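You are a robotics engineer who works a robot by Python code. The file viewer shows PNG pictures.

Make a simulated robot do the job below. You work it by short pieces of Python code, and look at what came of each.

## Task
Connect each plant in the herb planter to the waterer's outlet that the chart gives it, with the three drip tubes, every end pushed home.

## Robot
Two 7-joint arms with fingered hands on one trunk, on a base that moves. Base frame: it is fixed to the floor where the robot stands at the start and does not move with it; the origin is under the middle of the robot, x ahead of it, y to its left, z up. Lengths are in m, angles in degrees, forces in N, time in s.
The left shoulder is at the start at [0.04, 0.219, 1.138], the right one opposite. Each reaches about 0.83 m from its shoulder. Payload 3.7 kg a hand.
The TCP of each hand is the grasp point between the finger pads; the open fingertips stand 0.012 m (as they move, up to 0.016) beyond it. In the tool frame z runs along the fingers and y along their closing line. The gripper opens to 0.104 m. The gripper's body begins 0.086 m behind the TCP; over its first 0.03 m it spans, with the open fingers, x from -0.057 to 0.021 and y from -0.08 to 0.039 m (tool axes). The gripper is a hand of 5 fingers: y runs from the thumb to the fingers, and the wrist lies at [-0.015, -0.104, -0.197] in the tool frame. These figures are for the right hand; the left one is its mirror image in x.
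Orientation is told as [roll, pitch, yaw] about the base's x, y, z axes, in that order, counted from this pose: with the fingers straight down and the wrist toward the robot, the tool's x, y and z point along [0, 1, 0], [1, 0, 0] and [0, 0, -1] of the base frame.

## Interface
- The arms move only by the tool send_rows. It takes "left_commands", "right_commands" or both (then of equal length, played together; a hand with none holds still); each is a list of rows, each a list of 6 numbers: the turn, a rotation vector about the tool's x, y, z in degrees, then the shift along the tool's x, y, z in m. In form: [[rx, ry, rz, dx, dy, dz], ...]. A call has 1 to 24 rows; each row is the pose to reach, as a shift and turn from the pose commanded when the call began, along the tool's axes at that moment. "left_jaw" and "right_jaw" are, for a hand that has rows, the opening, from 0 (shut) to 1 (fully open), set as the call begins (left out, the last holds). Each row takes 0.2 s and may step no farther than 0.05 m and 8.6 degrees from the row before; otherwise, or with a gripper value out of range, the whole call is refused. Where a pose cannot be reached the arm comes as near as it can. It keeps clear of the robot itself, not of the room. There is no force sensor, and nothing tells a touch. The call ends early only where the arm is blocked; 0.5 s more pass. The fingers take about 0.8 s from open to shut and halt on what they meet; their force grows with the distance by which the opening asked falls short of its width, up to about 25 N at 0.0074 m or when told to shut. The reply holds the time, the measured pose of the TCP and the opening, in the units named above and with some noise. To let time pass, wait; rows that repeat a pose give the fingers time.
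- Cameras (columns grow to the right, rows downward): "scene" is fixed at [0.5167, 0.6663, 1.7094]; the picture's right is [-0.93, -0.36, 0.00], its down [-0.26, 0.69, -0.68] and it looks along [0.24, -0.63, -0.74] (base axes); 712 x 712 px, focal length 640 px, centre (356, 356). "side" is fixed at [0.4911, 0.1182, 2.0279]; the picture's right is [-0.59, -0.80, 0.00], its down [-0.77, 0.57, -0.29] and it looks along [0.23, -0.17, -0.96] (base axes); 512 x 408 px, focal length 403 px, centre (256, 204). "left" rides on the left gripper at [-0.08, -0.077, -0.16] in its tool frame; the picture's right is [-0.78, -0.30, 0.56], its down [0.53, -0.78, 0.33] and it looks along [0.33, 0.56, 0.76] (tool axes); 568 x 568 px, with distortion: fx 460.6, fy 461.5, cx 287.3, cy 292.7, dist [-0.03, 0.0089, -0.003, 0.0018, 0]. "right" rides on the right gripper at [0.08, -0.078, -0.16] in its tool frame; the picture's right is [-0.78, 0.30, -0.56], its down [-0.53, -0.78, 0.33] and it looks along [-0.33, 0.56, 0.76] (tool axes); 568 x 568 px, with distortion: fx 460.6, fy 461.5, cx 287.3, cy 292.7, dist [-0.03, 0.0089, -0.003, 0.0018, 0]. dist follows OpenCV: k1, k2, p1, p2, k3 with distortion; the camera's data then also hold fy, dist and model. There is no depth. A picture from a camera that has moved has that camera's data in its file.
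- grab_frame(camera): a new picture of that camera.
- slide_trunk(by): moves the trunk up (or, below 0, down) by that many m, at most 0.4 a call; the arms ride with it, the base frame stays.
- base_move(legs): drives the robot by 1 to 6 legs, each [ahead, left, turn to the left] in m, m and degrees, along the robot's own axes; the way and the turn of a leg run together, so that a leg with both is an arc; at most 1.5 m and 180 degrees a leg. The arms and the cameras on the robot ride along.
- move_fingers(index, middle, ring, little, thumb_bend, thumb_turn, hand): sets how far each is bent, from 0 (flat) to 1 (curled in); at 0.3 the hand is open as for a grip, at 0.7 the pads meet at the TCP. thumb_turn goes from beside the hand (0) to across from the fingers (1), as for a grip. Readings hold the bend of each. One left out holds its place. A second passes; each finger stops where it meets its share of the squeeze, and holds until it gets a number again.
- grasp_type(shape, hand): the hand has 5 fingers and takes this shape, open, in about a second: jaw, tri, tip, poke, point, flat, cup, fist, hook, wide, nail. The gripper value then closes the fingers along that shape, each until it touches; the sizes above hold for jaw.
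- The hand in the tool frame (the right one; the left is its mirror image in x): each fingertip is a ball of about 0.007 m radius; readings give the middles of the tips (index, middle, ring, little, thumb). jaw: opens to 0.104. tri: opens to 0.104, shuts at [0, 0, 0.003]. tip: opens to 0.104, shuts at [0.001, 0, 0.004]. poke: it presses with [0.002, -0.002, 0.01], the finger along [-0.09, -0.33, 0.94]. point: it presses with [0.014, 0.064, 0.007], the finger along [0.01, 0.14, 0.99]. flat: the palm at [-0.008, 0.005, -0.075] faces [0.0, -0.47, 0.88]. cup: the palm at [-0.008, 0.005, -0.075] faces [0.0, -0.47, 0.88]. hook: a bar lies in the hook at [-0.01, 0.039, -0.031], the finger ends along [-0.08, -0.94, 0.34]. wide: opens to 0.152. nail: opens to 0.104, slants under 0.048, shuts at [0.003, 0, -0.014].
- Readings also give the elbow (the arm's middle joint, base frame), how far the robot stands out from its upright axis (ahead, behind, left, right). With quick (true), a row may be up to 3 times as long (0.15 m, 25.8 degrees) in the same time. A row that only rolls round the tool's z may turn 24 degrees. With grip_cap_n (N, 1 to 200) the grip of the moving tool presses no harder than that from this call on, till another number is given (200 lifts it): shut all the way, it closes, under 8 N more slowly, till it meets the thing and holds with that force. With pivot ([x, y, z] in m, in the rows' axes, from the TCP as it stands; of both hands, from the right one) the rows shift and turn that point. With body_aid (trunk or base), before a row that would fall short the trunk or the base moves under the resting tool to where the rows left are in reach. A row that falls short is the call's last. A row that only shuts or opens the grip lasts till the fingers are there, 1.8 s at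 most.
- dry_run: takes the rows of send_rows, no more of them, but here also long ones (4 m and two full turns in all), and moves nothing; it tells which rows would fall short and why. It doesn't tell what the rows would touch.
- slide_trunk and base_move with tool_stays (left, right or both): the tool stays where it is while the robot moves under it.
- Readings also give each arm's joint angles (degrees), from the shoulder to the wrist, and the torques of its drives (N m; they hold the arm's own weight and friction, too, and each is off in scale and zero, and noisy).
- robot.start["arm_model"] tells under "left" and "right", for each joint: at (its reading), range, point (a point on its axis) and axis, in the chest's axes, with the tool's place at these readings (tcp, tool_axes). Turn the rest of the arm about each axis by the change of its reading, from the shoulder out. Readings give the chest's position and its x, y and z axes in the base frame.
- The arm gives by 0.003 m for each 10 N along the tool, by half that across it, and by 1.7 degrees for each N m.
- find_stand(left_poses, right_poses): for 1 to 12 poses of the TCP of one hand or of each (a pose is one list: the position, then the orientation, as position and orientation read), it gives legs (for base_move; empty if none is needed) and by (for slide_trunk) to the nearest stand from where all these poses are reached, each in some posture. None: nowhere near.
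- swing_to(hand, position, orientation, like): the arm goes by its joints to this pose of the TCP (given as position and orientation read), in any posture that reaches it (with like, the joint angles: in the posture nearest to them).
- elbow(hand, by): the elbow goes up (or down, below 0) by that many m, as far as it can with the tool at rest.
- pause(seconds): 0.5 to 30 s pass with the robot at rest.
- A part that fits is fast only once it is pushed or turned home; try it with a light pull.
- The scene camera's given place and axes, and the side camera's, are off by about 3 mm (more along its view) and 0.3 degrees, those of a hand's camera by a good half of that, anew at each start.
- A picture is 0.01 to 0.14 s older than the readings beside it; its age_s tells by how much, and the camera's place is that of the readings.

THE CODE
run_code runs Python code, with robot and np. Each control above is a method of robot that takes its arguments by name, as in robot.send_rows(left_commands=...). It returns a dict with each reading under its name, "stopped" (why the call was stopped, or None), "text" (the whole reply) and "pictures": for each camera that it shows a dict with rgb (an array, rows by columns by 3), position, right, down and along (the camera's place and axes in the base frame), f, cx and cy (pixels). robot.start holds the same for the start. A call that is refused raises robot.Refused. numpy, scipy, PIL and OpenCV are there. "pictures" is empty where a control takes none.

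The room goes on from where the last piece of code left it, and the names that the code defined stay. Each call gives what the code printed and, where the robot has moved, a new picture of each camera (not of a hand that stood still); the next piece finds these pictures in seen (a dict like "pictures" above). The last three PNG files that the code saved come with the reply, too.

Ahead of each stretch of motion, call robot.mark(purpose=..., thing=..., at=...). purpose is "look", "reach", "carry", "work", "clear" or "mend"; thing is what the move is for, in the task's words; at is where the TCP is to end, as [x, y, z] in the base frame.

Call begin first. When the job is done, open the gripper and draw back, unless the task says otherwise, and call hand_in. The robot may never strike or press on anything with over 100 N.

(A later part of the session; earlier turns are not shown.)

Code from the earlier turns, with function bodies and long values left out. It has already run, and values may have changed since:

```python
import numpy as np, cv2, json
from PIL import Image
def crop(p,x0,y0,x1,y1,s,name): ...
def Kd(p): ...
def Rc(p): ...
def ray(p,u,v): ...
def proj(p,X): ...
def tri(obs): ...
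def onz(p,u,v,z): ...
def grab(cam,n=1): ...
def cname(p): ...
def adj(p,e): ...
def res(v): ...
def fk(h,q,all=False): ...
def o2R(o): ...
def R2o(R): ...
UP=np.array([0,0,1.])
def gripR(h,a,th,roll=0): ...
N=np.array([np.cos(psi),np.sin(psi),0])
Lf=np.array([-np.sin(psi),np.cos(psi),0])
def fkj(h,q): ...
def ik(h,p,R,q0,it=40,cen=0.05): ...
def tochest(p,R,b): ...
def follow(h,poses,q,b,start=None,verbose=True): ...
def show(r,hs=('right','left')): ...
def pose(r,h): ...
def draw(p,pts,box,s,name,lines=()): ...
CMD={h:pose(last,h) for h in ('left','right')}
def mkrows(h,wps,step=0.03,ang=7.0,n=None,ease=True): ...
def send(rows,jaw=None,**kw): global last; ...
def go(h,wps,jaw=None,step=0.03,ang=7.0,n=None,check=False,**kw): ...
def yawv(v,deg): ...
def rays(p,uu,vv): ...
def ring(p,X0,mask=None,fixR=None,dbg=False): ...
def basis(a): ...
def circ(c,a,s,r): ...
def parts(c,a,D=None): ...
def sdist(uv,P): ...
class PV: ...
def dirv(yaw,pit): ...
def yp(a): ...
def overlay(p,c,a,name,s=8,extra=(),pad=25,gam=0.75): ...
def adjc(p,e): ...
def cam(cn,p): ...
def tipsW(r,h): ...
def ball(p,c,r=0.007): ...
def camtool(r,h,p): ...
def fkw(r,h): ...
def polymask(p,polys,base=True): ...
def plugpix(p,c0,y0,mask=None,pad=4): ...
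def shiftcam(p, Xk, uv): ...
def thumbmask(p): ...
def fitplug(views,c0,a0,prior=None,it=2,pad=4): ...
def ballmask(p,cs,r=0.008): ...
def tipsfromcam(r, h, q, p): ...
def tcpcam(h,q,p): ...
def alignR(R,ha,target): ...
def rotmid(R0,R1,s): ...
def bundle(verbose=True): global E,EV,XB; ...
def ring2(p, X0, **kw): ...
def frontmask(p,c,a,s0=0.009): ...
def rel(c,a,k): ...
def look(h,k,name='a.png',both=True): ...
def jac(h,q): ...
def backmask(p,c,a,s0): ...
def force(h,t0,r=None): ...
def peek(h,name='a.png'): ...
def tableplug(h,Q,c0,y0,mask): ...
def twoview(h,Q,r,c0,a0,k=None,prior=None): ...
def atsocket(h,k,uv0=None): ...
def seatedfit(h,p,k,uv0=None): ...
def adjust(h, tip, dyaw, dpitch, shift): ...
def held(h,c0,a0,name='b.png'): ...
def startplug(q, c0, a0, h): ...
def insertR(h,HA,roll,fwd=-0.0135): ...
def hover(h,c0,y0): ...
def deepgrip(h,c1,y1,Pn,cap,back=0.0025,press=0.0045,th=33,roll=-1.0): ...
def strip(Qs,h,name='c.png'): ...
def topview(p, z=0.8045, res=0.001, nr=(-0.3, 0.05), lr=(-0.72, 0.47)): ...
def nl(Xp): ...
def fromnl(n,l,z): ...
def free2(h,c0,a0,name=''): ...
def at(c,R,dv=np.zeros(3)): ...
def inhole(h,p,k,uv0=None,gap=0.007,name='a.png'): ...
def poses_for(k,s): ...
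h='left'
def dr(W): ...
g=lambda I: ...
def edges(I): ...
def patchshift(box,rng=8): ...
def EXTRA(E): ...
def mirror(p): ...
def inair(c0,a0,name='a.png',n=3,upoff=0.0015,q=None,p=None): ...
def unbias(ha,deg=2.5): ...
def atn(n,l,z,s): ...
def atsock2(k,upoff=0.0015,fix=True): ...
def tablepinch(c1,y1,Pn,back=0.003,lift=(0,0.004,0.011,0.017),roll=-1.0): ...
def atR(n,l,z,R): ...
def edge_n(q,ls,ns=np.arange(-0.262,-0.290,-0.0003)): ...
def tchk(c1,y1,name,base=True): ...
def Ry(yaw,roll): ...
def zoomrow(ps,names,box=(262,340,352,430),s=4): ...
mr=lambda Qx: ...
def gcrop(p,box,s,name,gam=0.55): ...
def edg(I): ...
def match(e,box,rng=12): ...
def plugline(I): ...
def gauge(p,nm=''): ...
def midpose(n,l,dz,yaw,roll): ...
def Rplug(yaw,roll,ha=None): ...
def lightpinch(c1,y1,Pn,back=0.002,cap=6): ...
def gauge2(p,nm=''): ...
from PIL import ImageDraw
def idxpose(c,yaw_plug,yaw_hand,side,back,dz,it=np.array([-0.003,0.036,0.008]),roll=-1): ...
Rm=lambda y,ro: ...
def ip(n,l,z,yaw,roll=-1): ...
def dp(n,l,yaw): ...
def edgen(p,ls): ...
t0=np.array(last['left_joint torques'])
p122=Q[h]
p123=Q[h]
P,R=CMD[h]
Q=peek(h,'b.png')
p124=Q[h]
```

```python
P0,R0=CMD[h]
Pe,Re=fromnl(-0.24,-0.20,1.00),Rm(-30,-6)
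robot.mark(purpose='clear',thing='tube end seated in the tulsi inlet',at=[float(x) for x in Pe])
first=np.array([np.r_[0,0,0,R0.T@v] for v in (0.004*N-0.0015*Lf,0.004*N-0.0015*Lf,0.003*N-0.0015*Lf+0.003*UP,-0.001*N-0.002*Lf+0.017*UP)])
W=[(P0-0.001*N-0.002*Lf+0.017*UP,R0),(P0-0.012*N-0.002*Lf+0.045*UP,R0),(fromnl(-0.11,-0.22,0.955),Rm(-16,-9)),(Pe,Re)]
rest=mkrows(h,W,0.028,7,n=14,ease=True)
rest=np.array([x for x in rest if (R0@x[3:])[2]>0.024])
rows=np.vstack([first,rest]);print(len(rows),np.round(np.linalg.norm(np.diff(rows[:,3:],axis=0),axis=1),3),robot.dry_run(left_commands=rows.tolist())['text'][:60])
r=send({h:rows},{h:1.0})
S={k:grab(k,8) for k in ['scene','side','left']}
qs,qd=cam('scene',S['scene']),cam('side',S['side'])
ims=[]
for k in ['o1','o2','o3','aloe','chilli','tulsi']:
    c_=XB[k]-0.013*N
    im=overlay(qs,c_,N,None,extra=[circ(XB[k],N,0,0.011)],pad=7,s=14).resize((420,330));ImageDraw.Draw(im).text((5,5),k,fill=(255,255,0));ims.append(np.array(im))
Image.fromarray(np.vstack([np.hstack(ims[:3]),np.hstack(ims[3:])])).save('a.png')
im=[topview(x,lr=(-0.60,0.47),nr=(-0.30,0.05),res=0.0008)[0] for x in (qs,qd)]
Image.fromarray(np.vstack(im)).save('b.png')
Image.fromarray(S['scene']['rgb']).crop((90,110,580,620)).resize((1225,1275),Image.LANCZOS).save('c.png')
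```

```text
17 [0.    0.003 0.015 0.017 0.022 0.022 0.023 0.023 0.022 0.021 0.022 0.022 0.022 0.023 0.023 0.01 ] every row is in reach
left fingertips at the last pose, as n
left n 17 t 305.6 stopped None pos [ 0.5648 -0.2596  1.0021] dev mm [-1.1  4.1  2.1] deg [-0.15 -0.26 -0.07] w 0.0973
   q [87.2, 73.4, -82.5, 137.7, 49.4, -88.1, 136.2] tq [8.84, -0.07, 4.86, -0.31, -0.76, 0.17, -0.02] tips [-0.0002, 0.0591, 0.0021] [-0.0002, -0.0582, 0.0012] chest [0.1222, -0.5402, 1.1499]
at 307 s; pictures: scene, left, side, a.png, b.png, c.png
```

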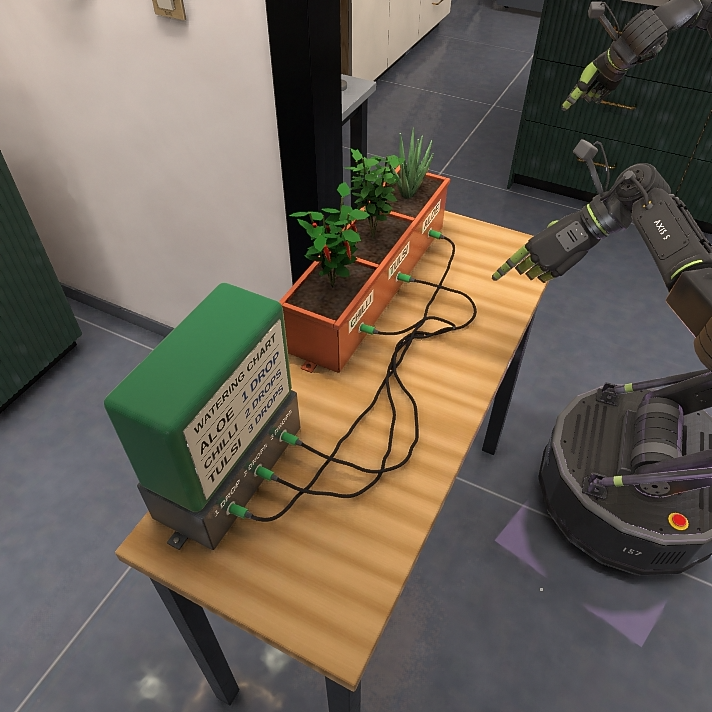

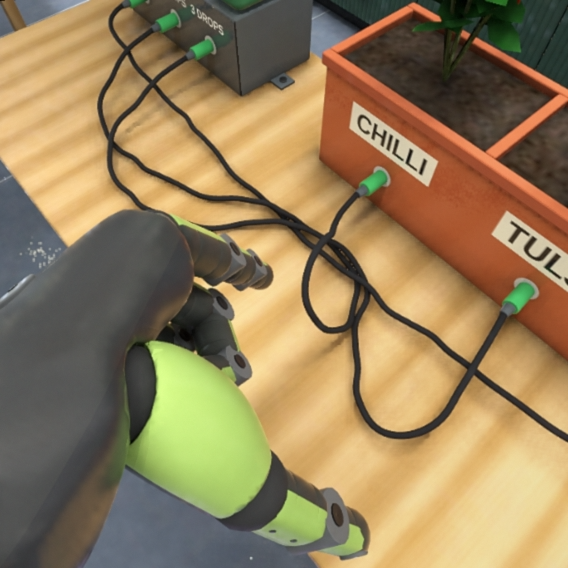

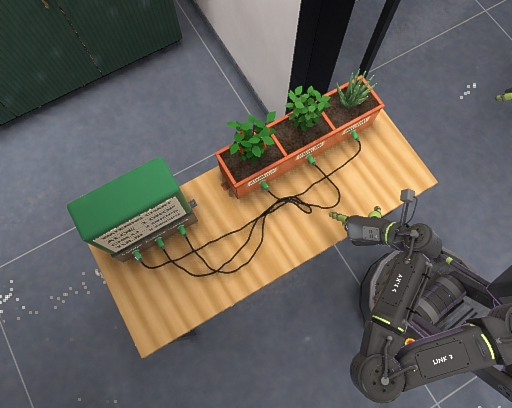

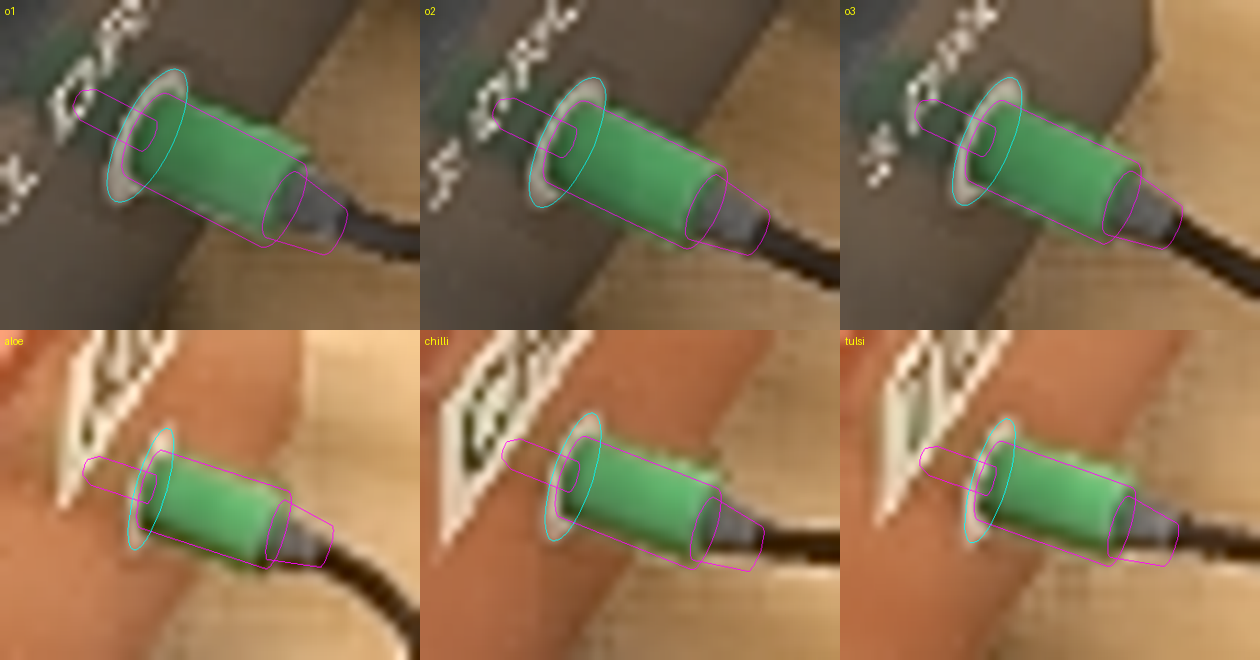

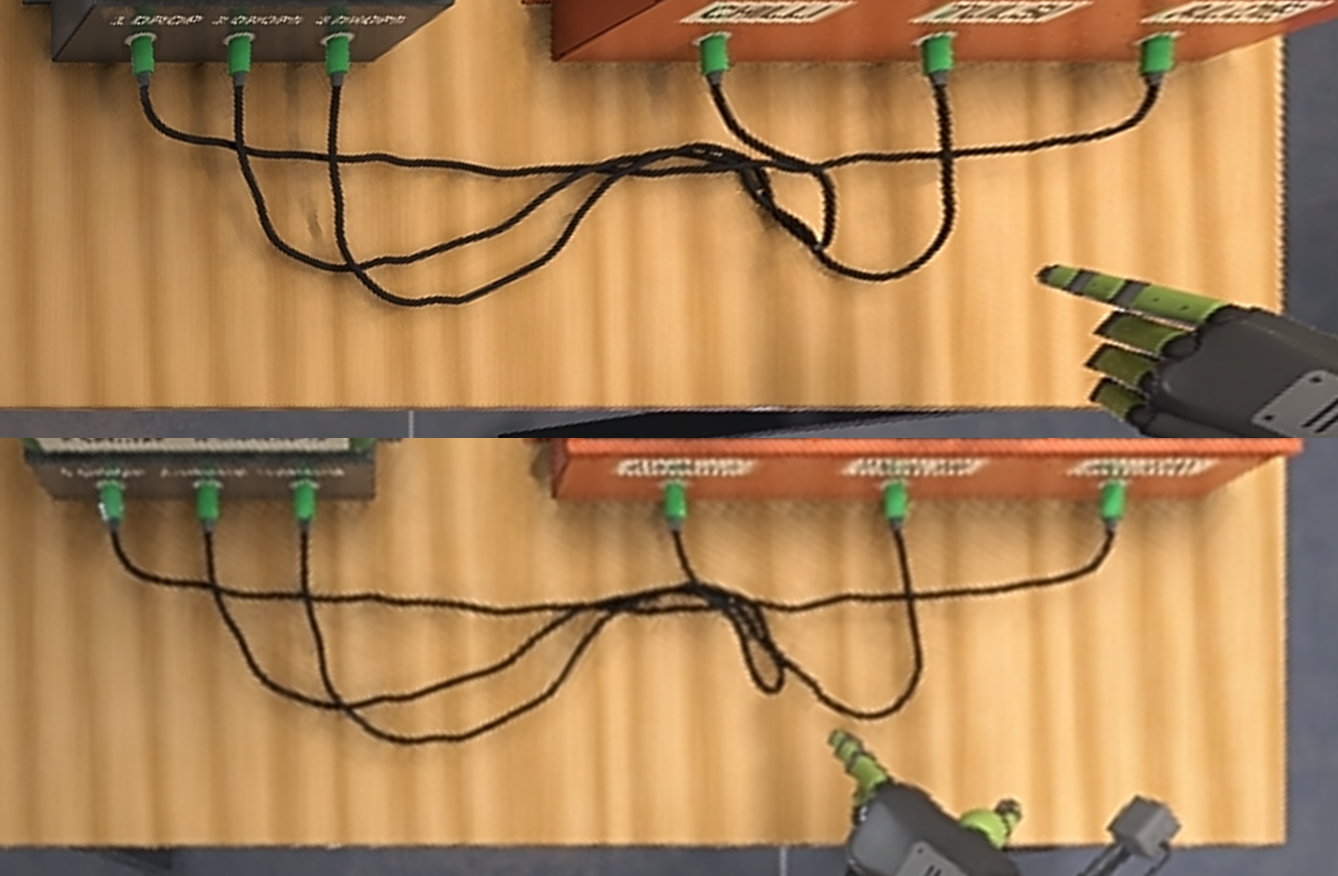

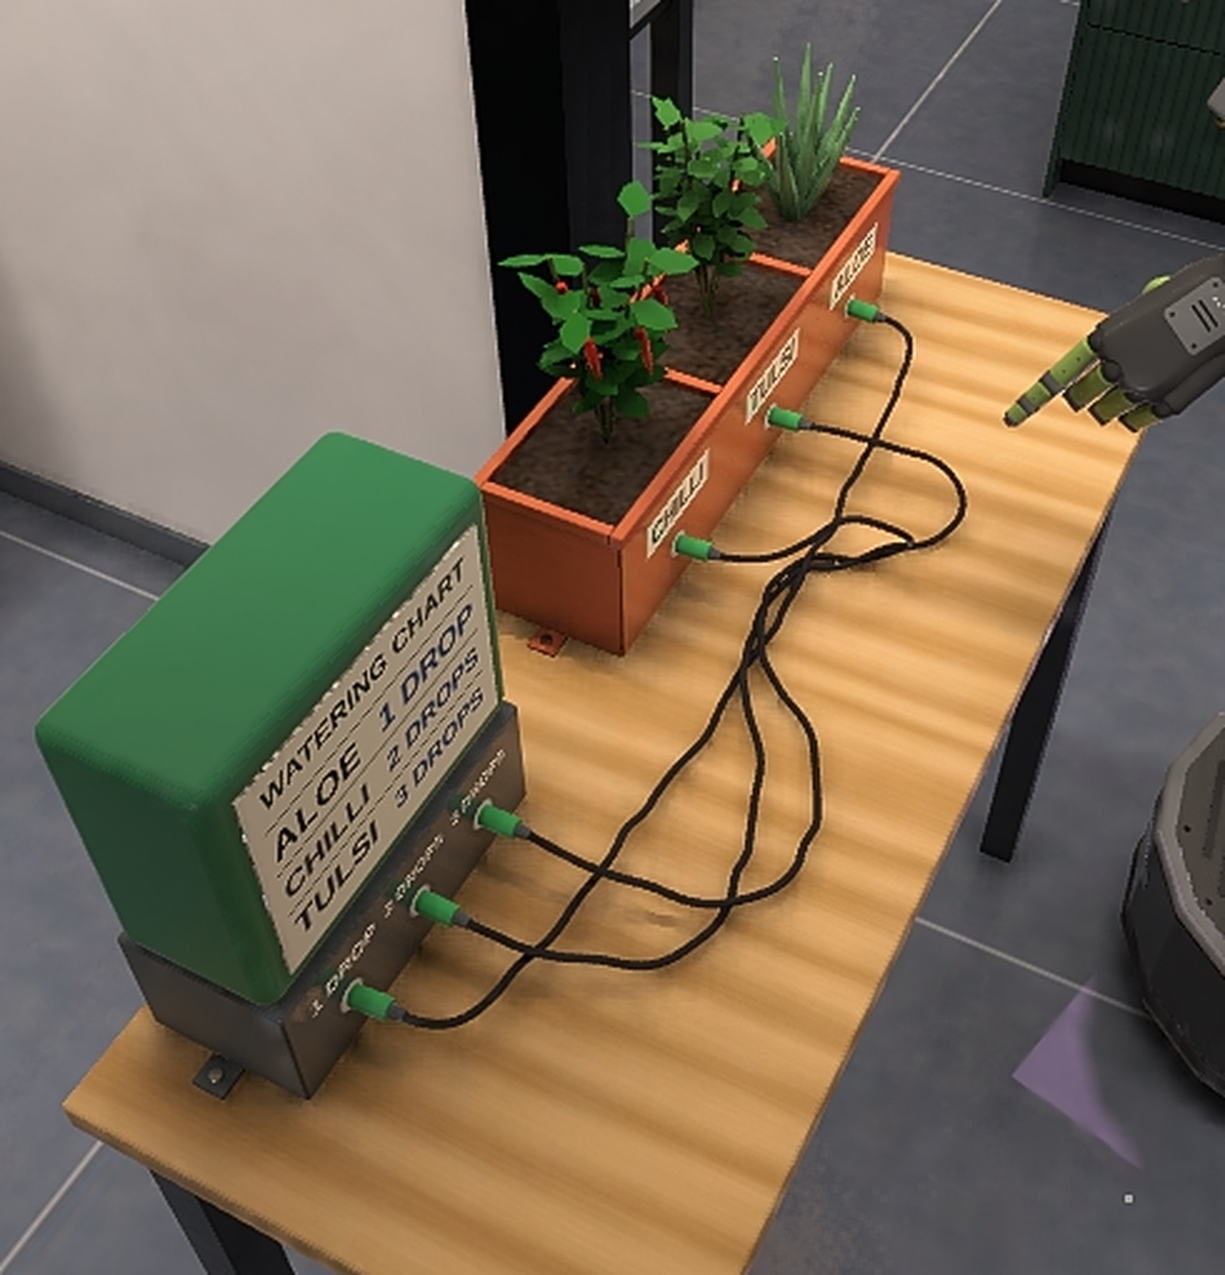

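```python
Sb={k:grab(k,16) for k in ['scene','left']}
qs=cam('scene',Sb['scene']);ql=cam(h,Sb['left'])
for k in ['o1','o2','o3','aloe','chilli','tulsi']:
    c0=XB[k]-0.013*N;e=XB[k]-0.003*N
    m=polymask(qs,[proj(qs,[e+0.03*Lf,e-0.03*Lf,e+0.05*N-0.03*Lf,e+0.05*N+0.03*Lf])]) if False else None
    c_,a_=fitplug([(qs,m,1)],c0,N,prior=lambda c,a:np.r_[(c+0.013*a-XB[k])@UP/0.0002,(c+0.013*a-XB[k])@Lf/0.0003,yp(a)[1]/1.0],it=3)
    print('   ',k,'gap mm %.2f'%(-((c_+0.013*a_-XB[k])@N)*1000))
Image.fromarray((255*(Sb['left']['rgb']/255.)**0.7).astype(np.uint8)).crop((100,0,250,80)).resize((1200,640),Image.LANCZOS).save('a.png')
Image.fromarray(Sb['left']['rgb']).crop((200,150,450,380)).resize((1250,1150),Image.LANCZOS).save('b.png')
# the waterer's face, rectified
ll,zz=np.meshgrid(np.arange(0.43,0.14,-0.00025),np.arange(1.07,0.81,-0.00025))
O=fromnl(0,0,0);Pw=O+ll[...,None]*Lf+zz[...,None]*UP
uv=proj(qs,Pw.reshape(-1,3)).reshape(ll.shape+(2,)).astype(np.float32)-0.5
Image.fromarray(cv2.remap(Sb['scene']['rgb'],uv[...,0],uv[...,1],cv2.INTER_CUBIC)).save('c.png')
```

```text
plug [0.8539 0.2814 0.8463] yaw -1.7 pitch -0.1 sd [0.43 0.24 0.3  1.05 0.97] tip [0.8803 0.2806 0.8463]
    o1 gap mm 0.56
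plug [0.846  0.2079 0.8463] yaw -6.5 pitch -0.1 sd [0.43 0.26 0.29 1.07 0.97] tip [0.8724 0.2049 0.8463]
    o2 gap mm 0.26
plug [0.8377 0.1334 0.8463] yaw -6.7 pitch -0.0 sd [0.45 0.28 0.29 1.14 0.97] tip [0.864  0.1303 0.8463]
    o3 gap mm 0.42
plug [ 0.7696 -0.4869  0.8472] yaw -10.0 pitch 0.1 sd [0.47 0.48 0.29 1.93 0.97] tip [ 0.7957 -0.4915  0.8472]
    aloe gap mm 0.19
plug [ 0.807  -0.1509  0.8472] yaw -1.4 pitch -0.0 sd [0.39 0.35 0.29 1.42 0.98] tip [ 0.8335 -0.1515  0.8472]
    chilli gap mm -0.16
plug [ 0.7883 -0.32    0.8472] yaw -1.1 pitch 0.0 sd [0.4  0.41 0.29 1.7  0.98] tip [ 0.8148 -0.3205  0.8472]
    tulsi gap mm -0.09
at 310 s; pictures: a.png, b.png, c.png
```

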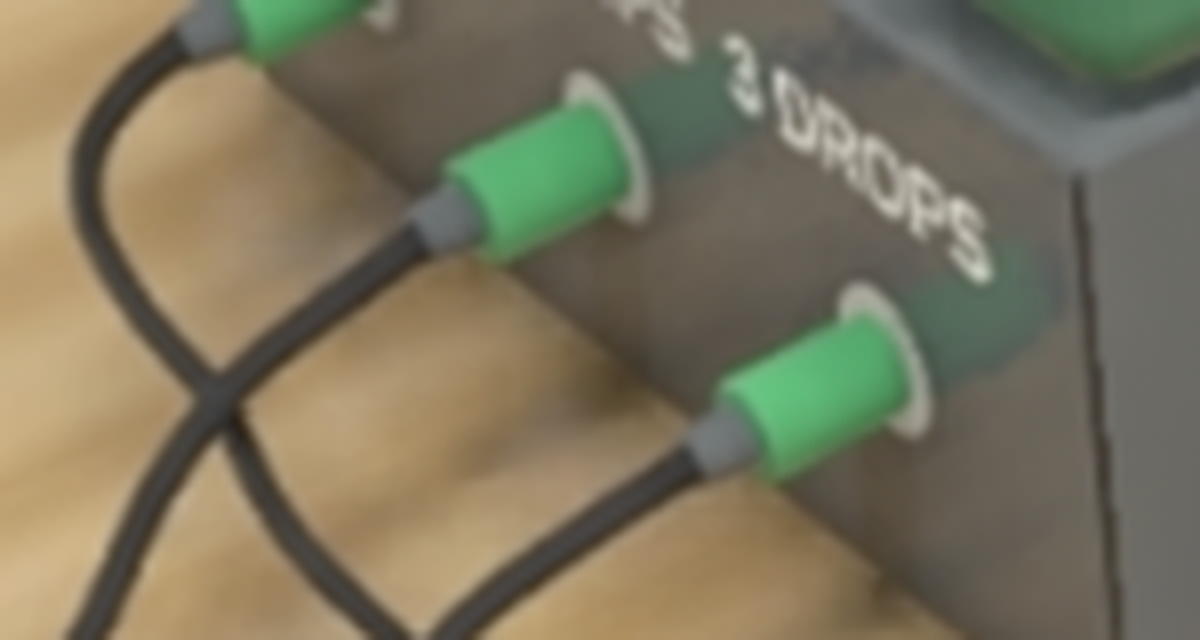

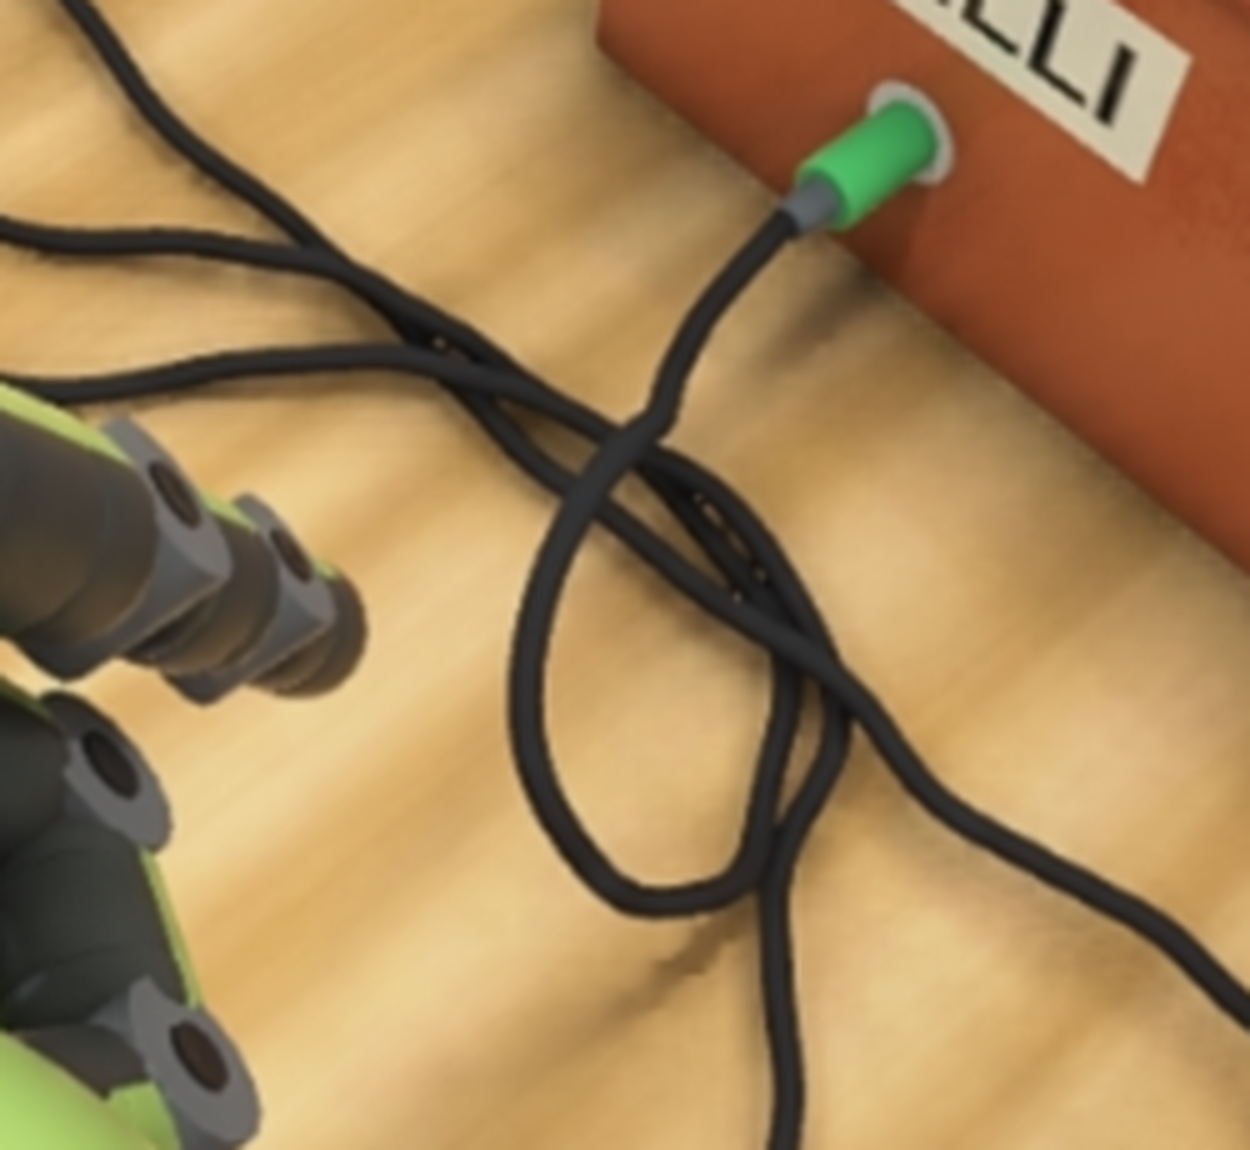

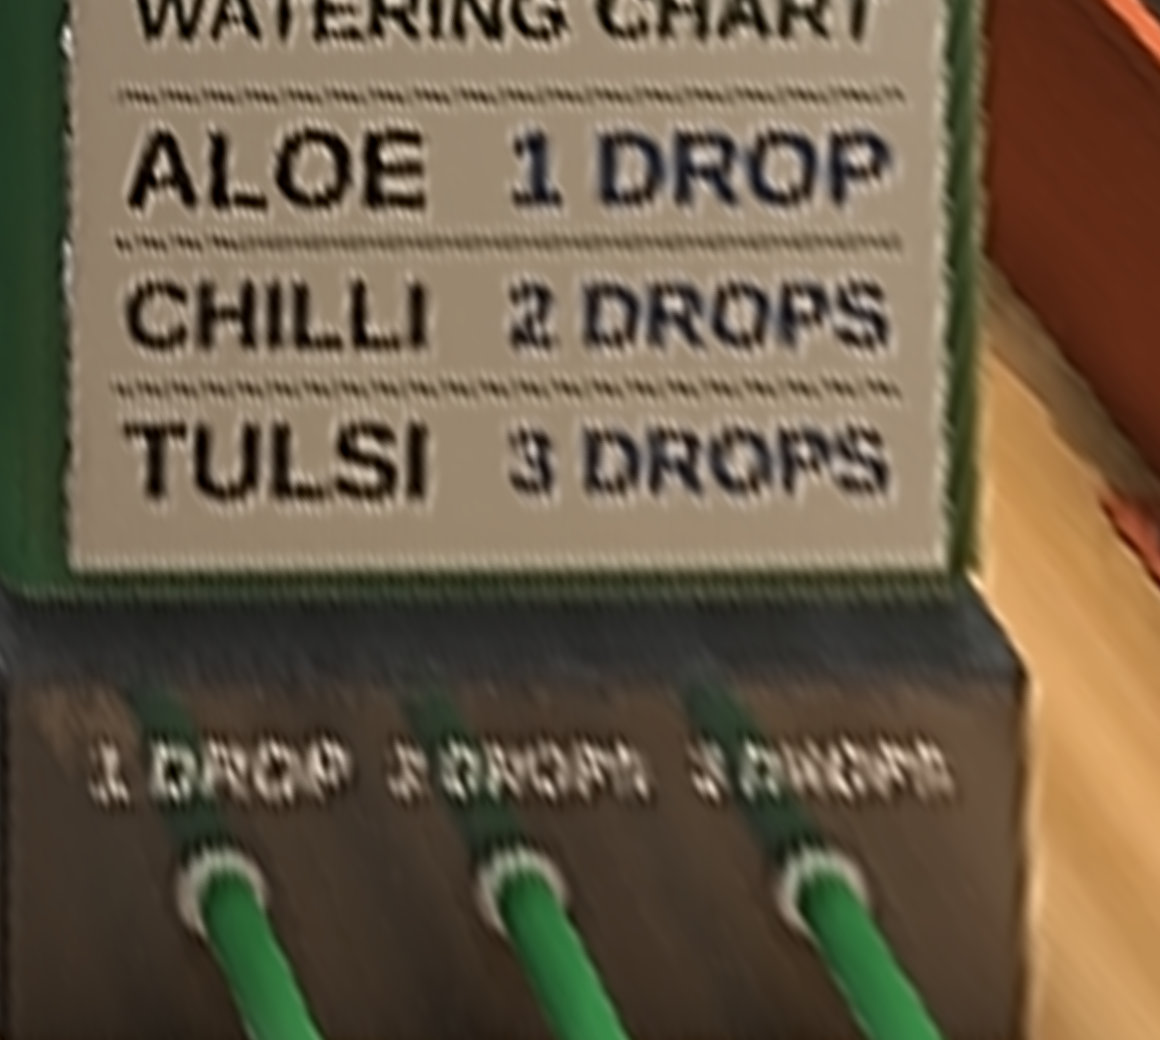

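Request:
hand_in()

```text
Handed in.
```

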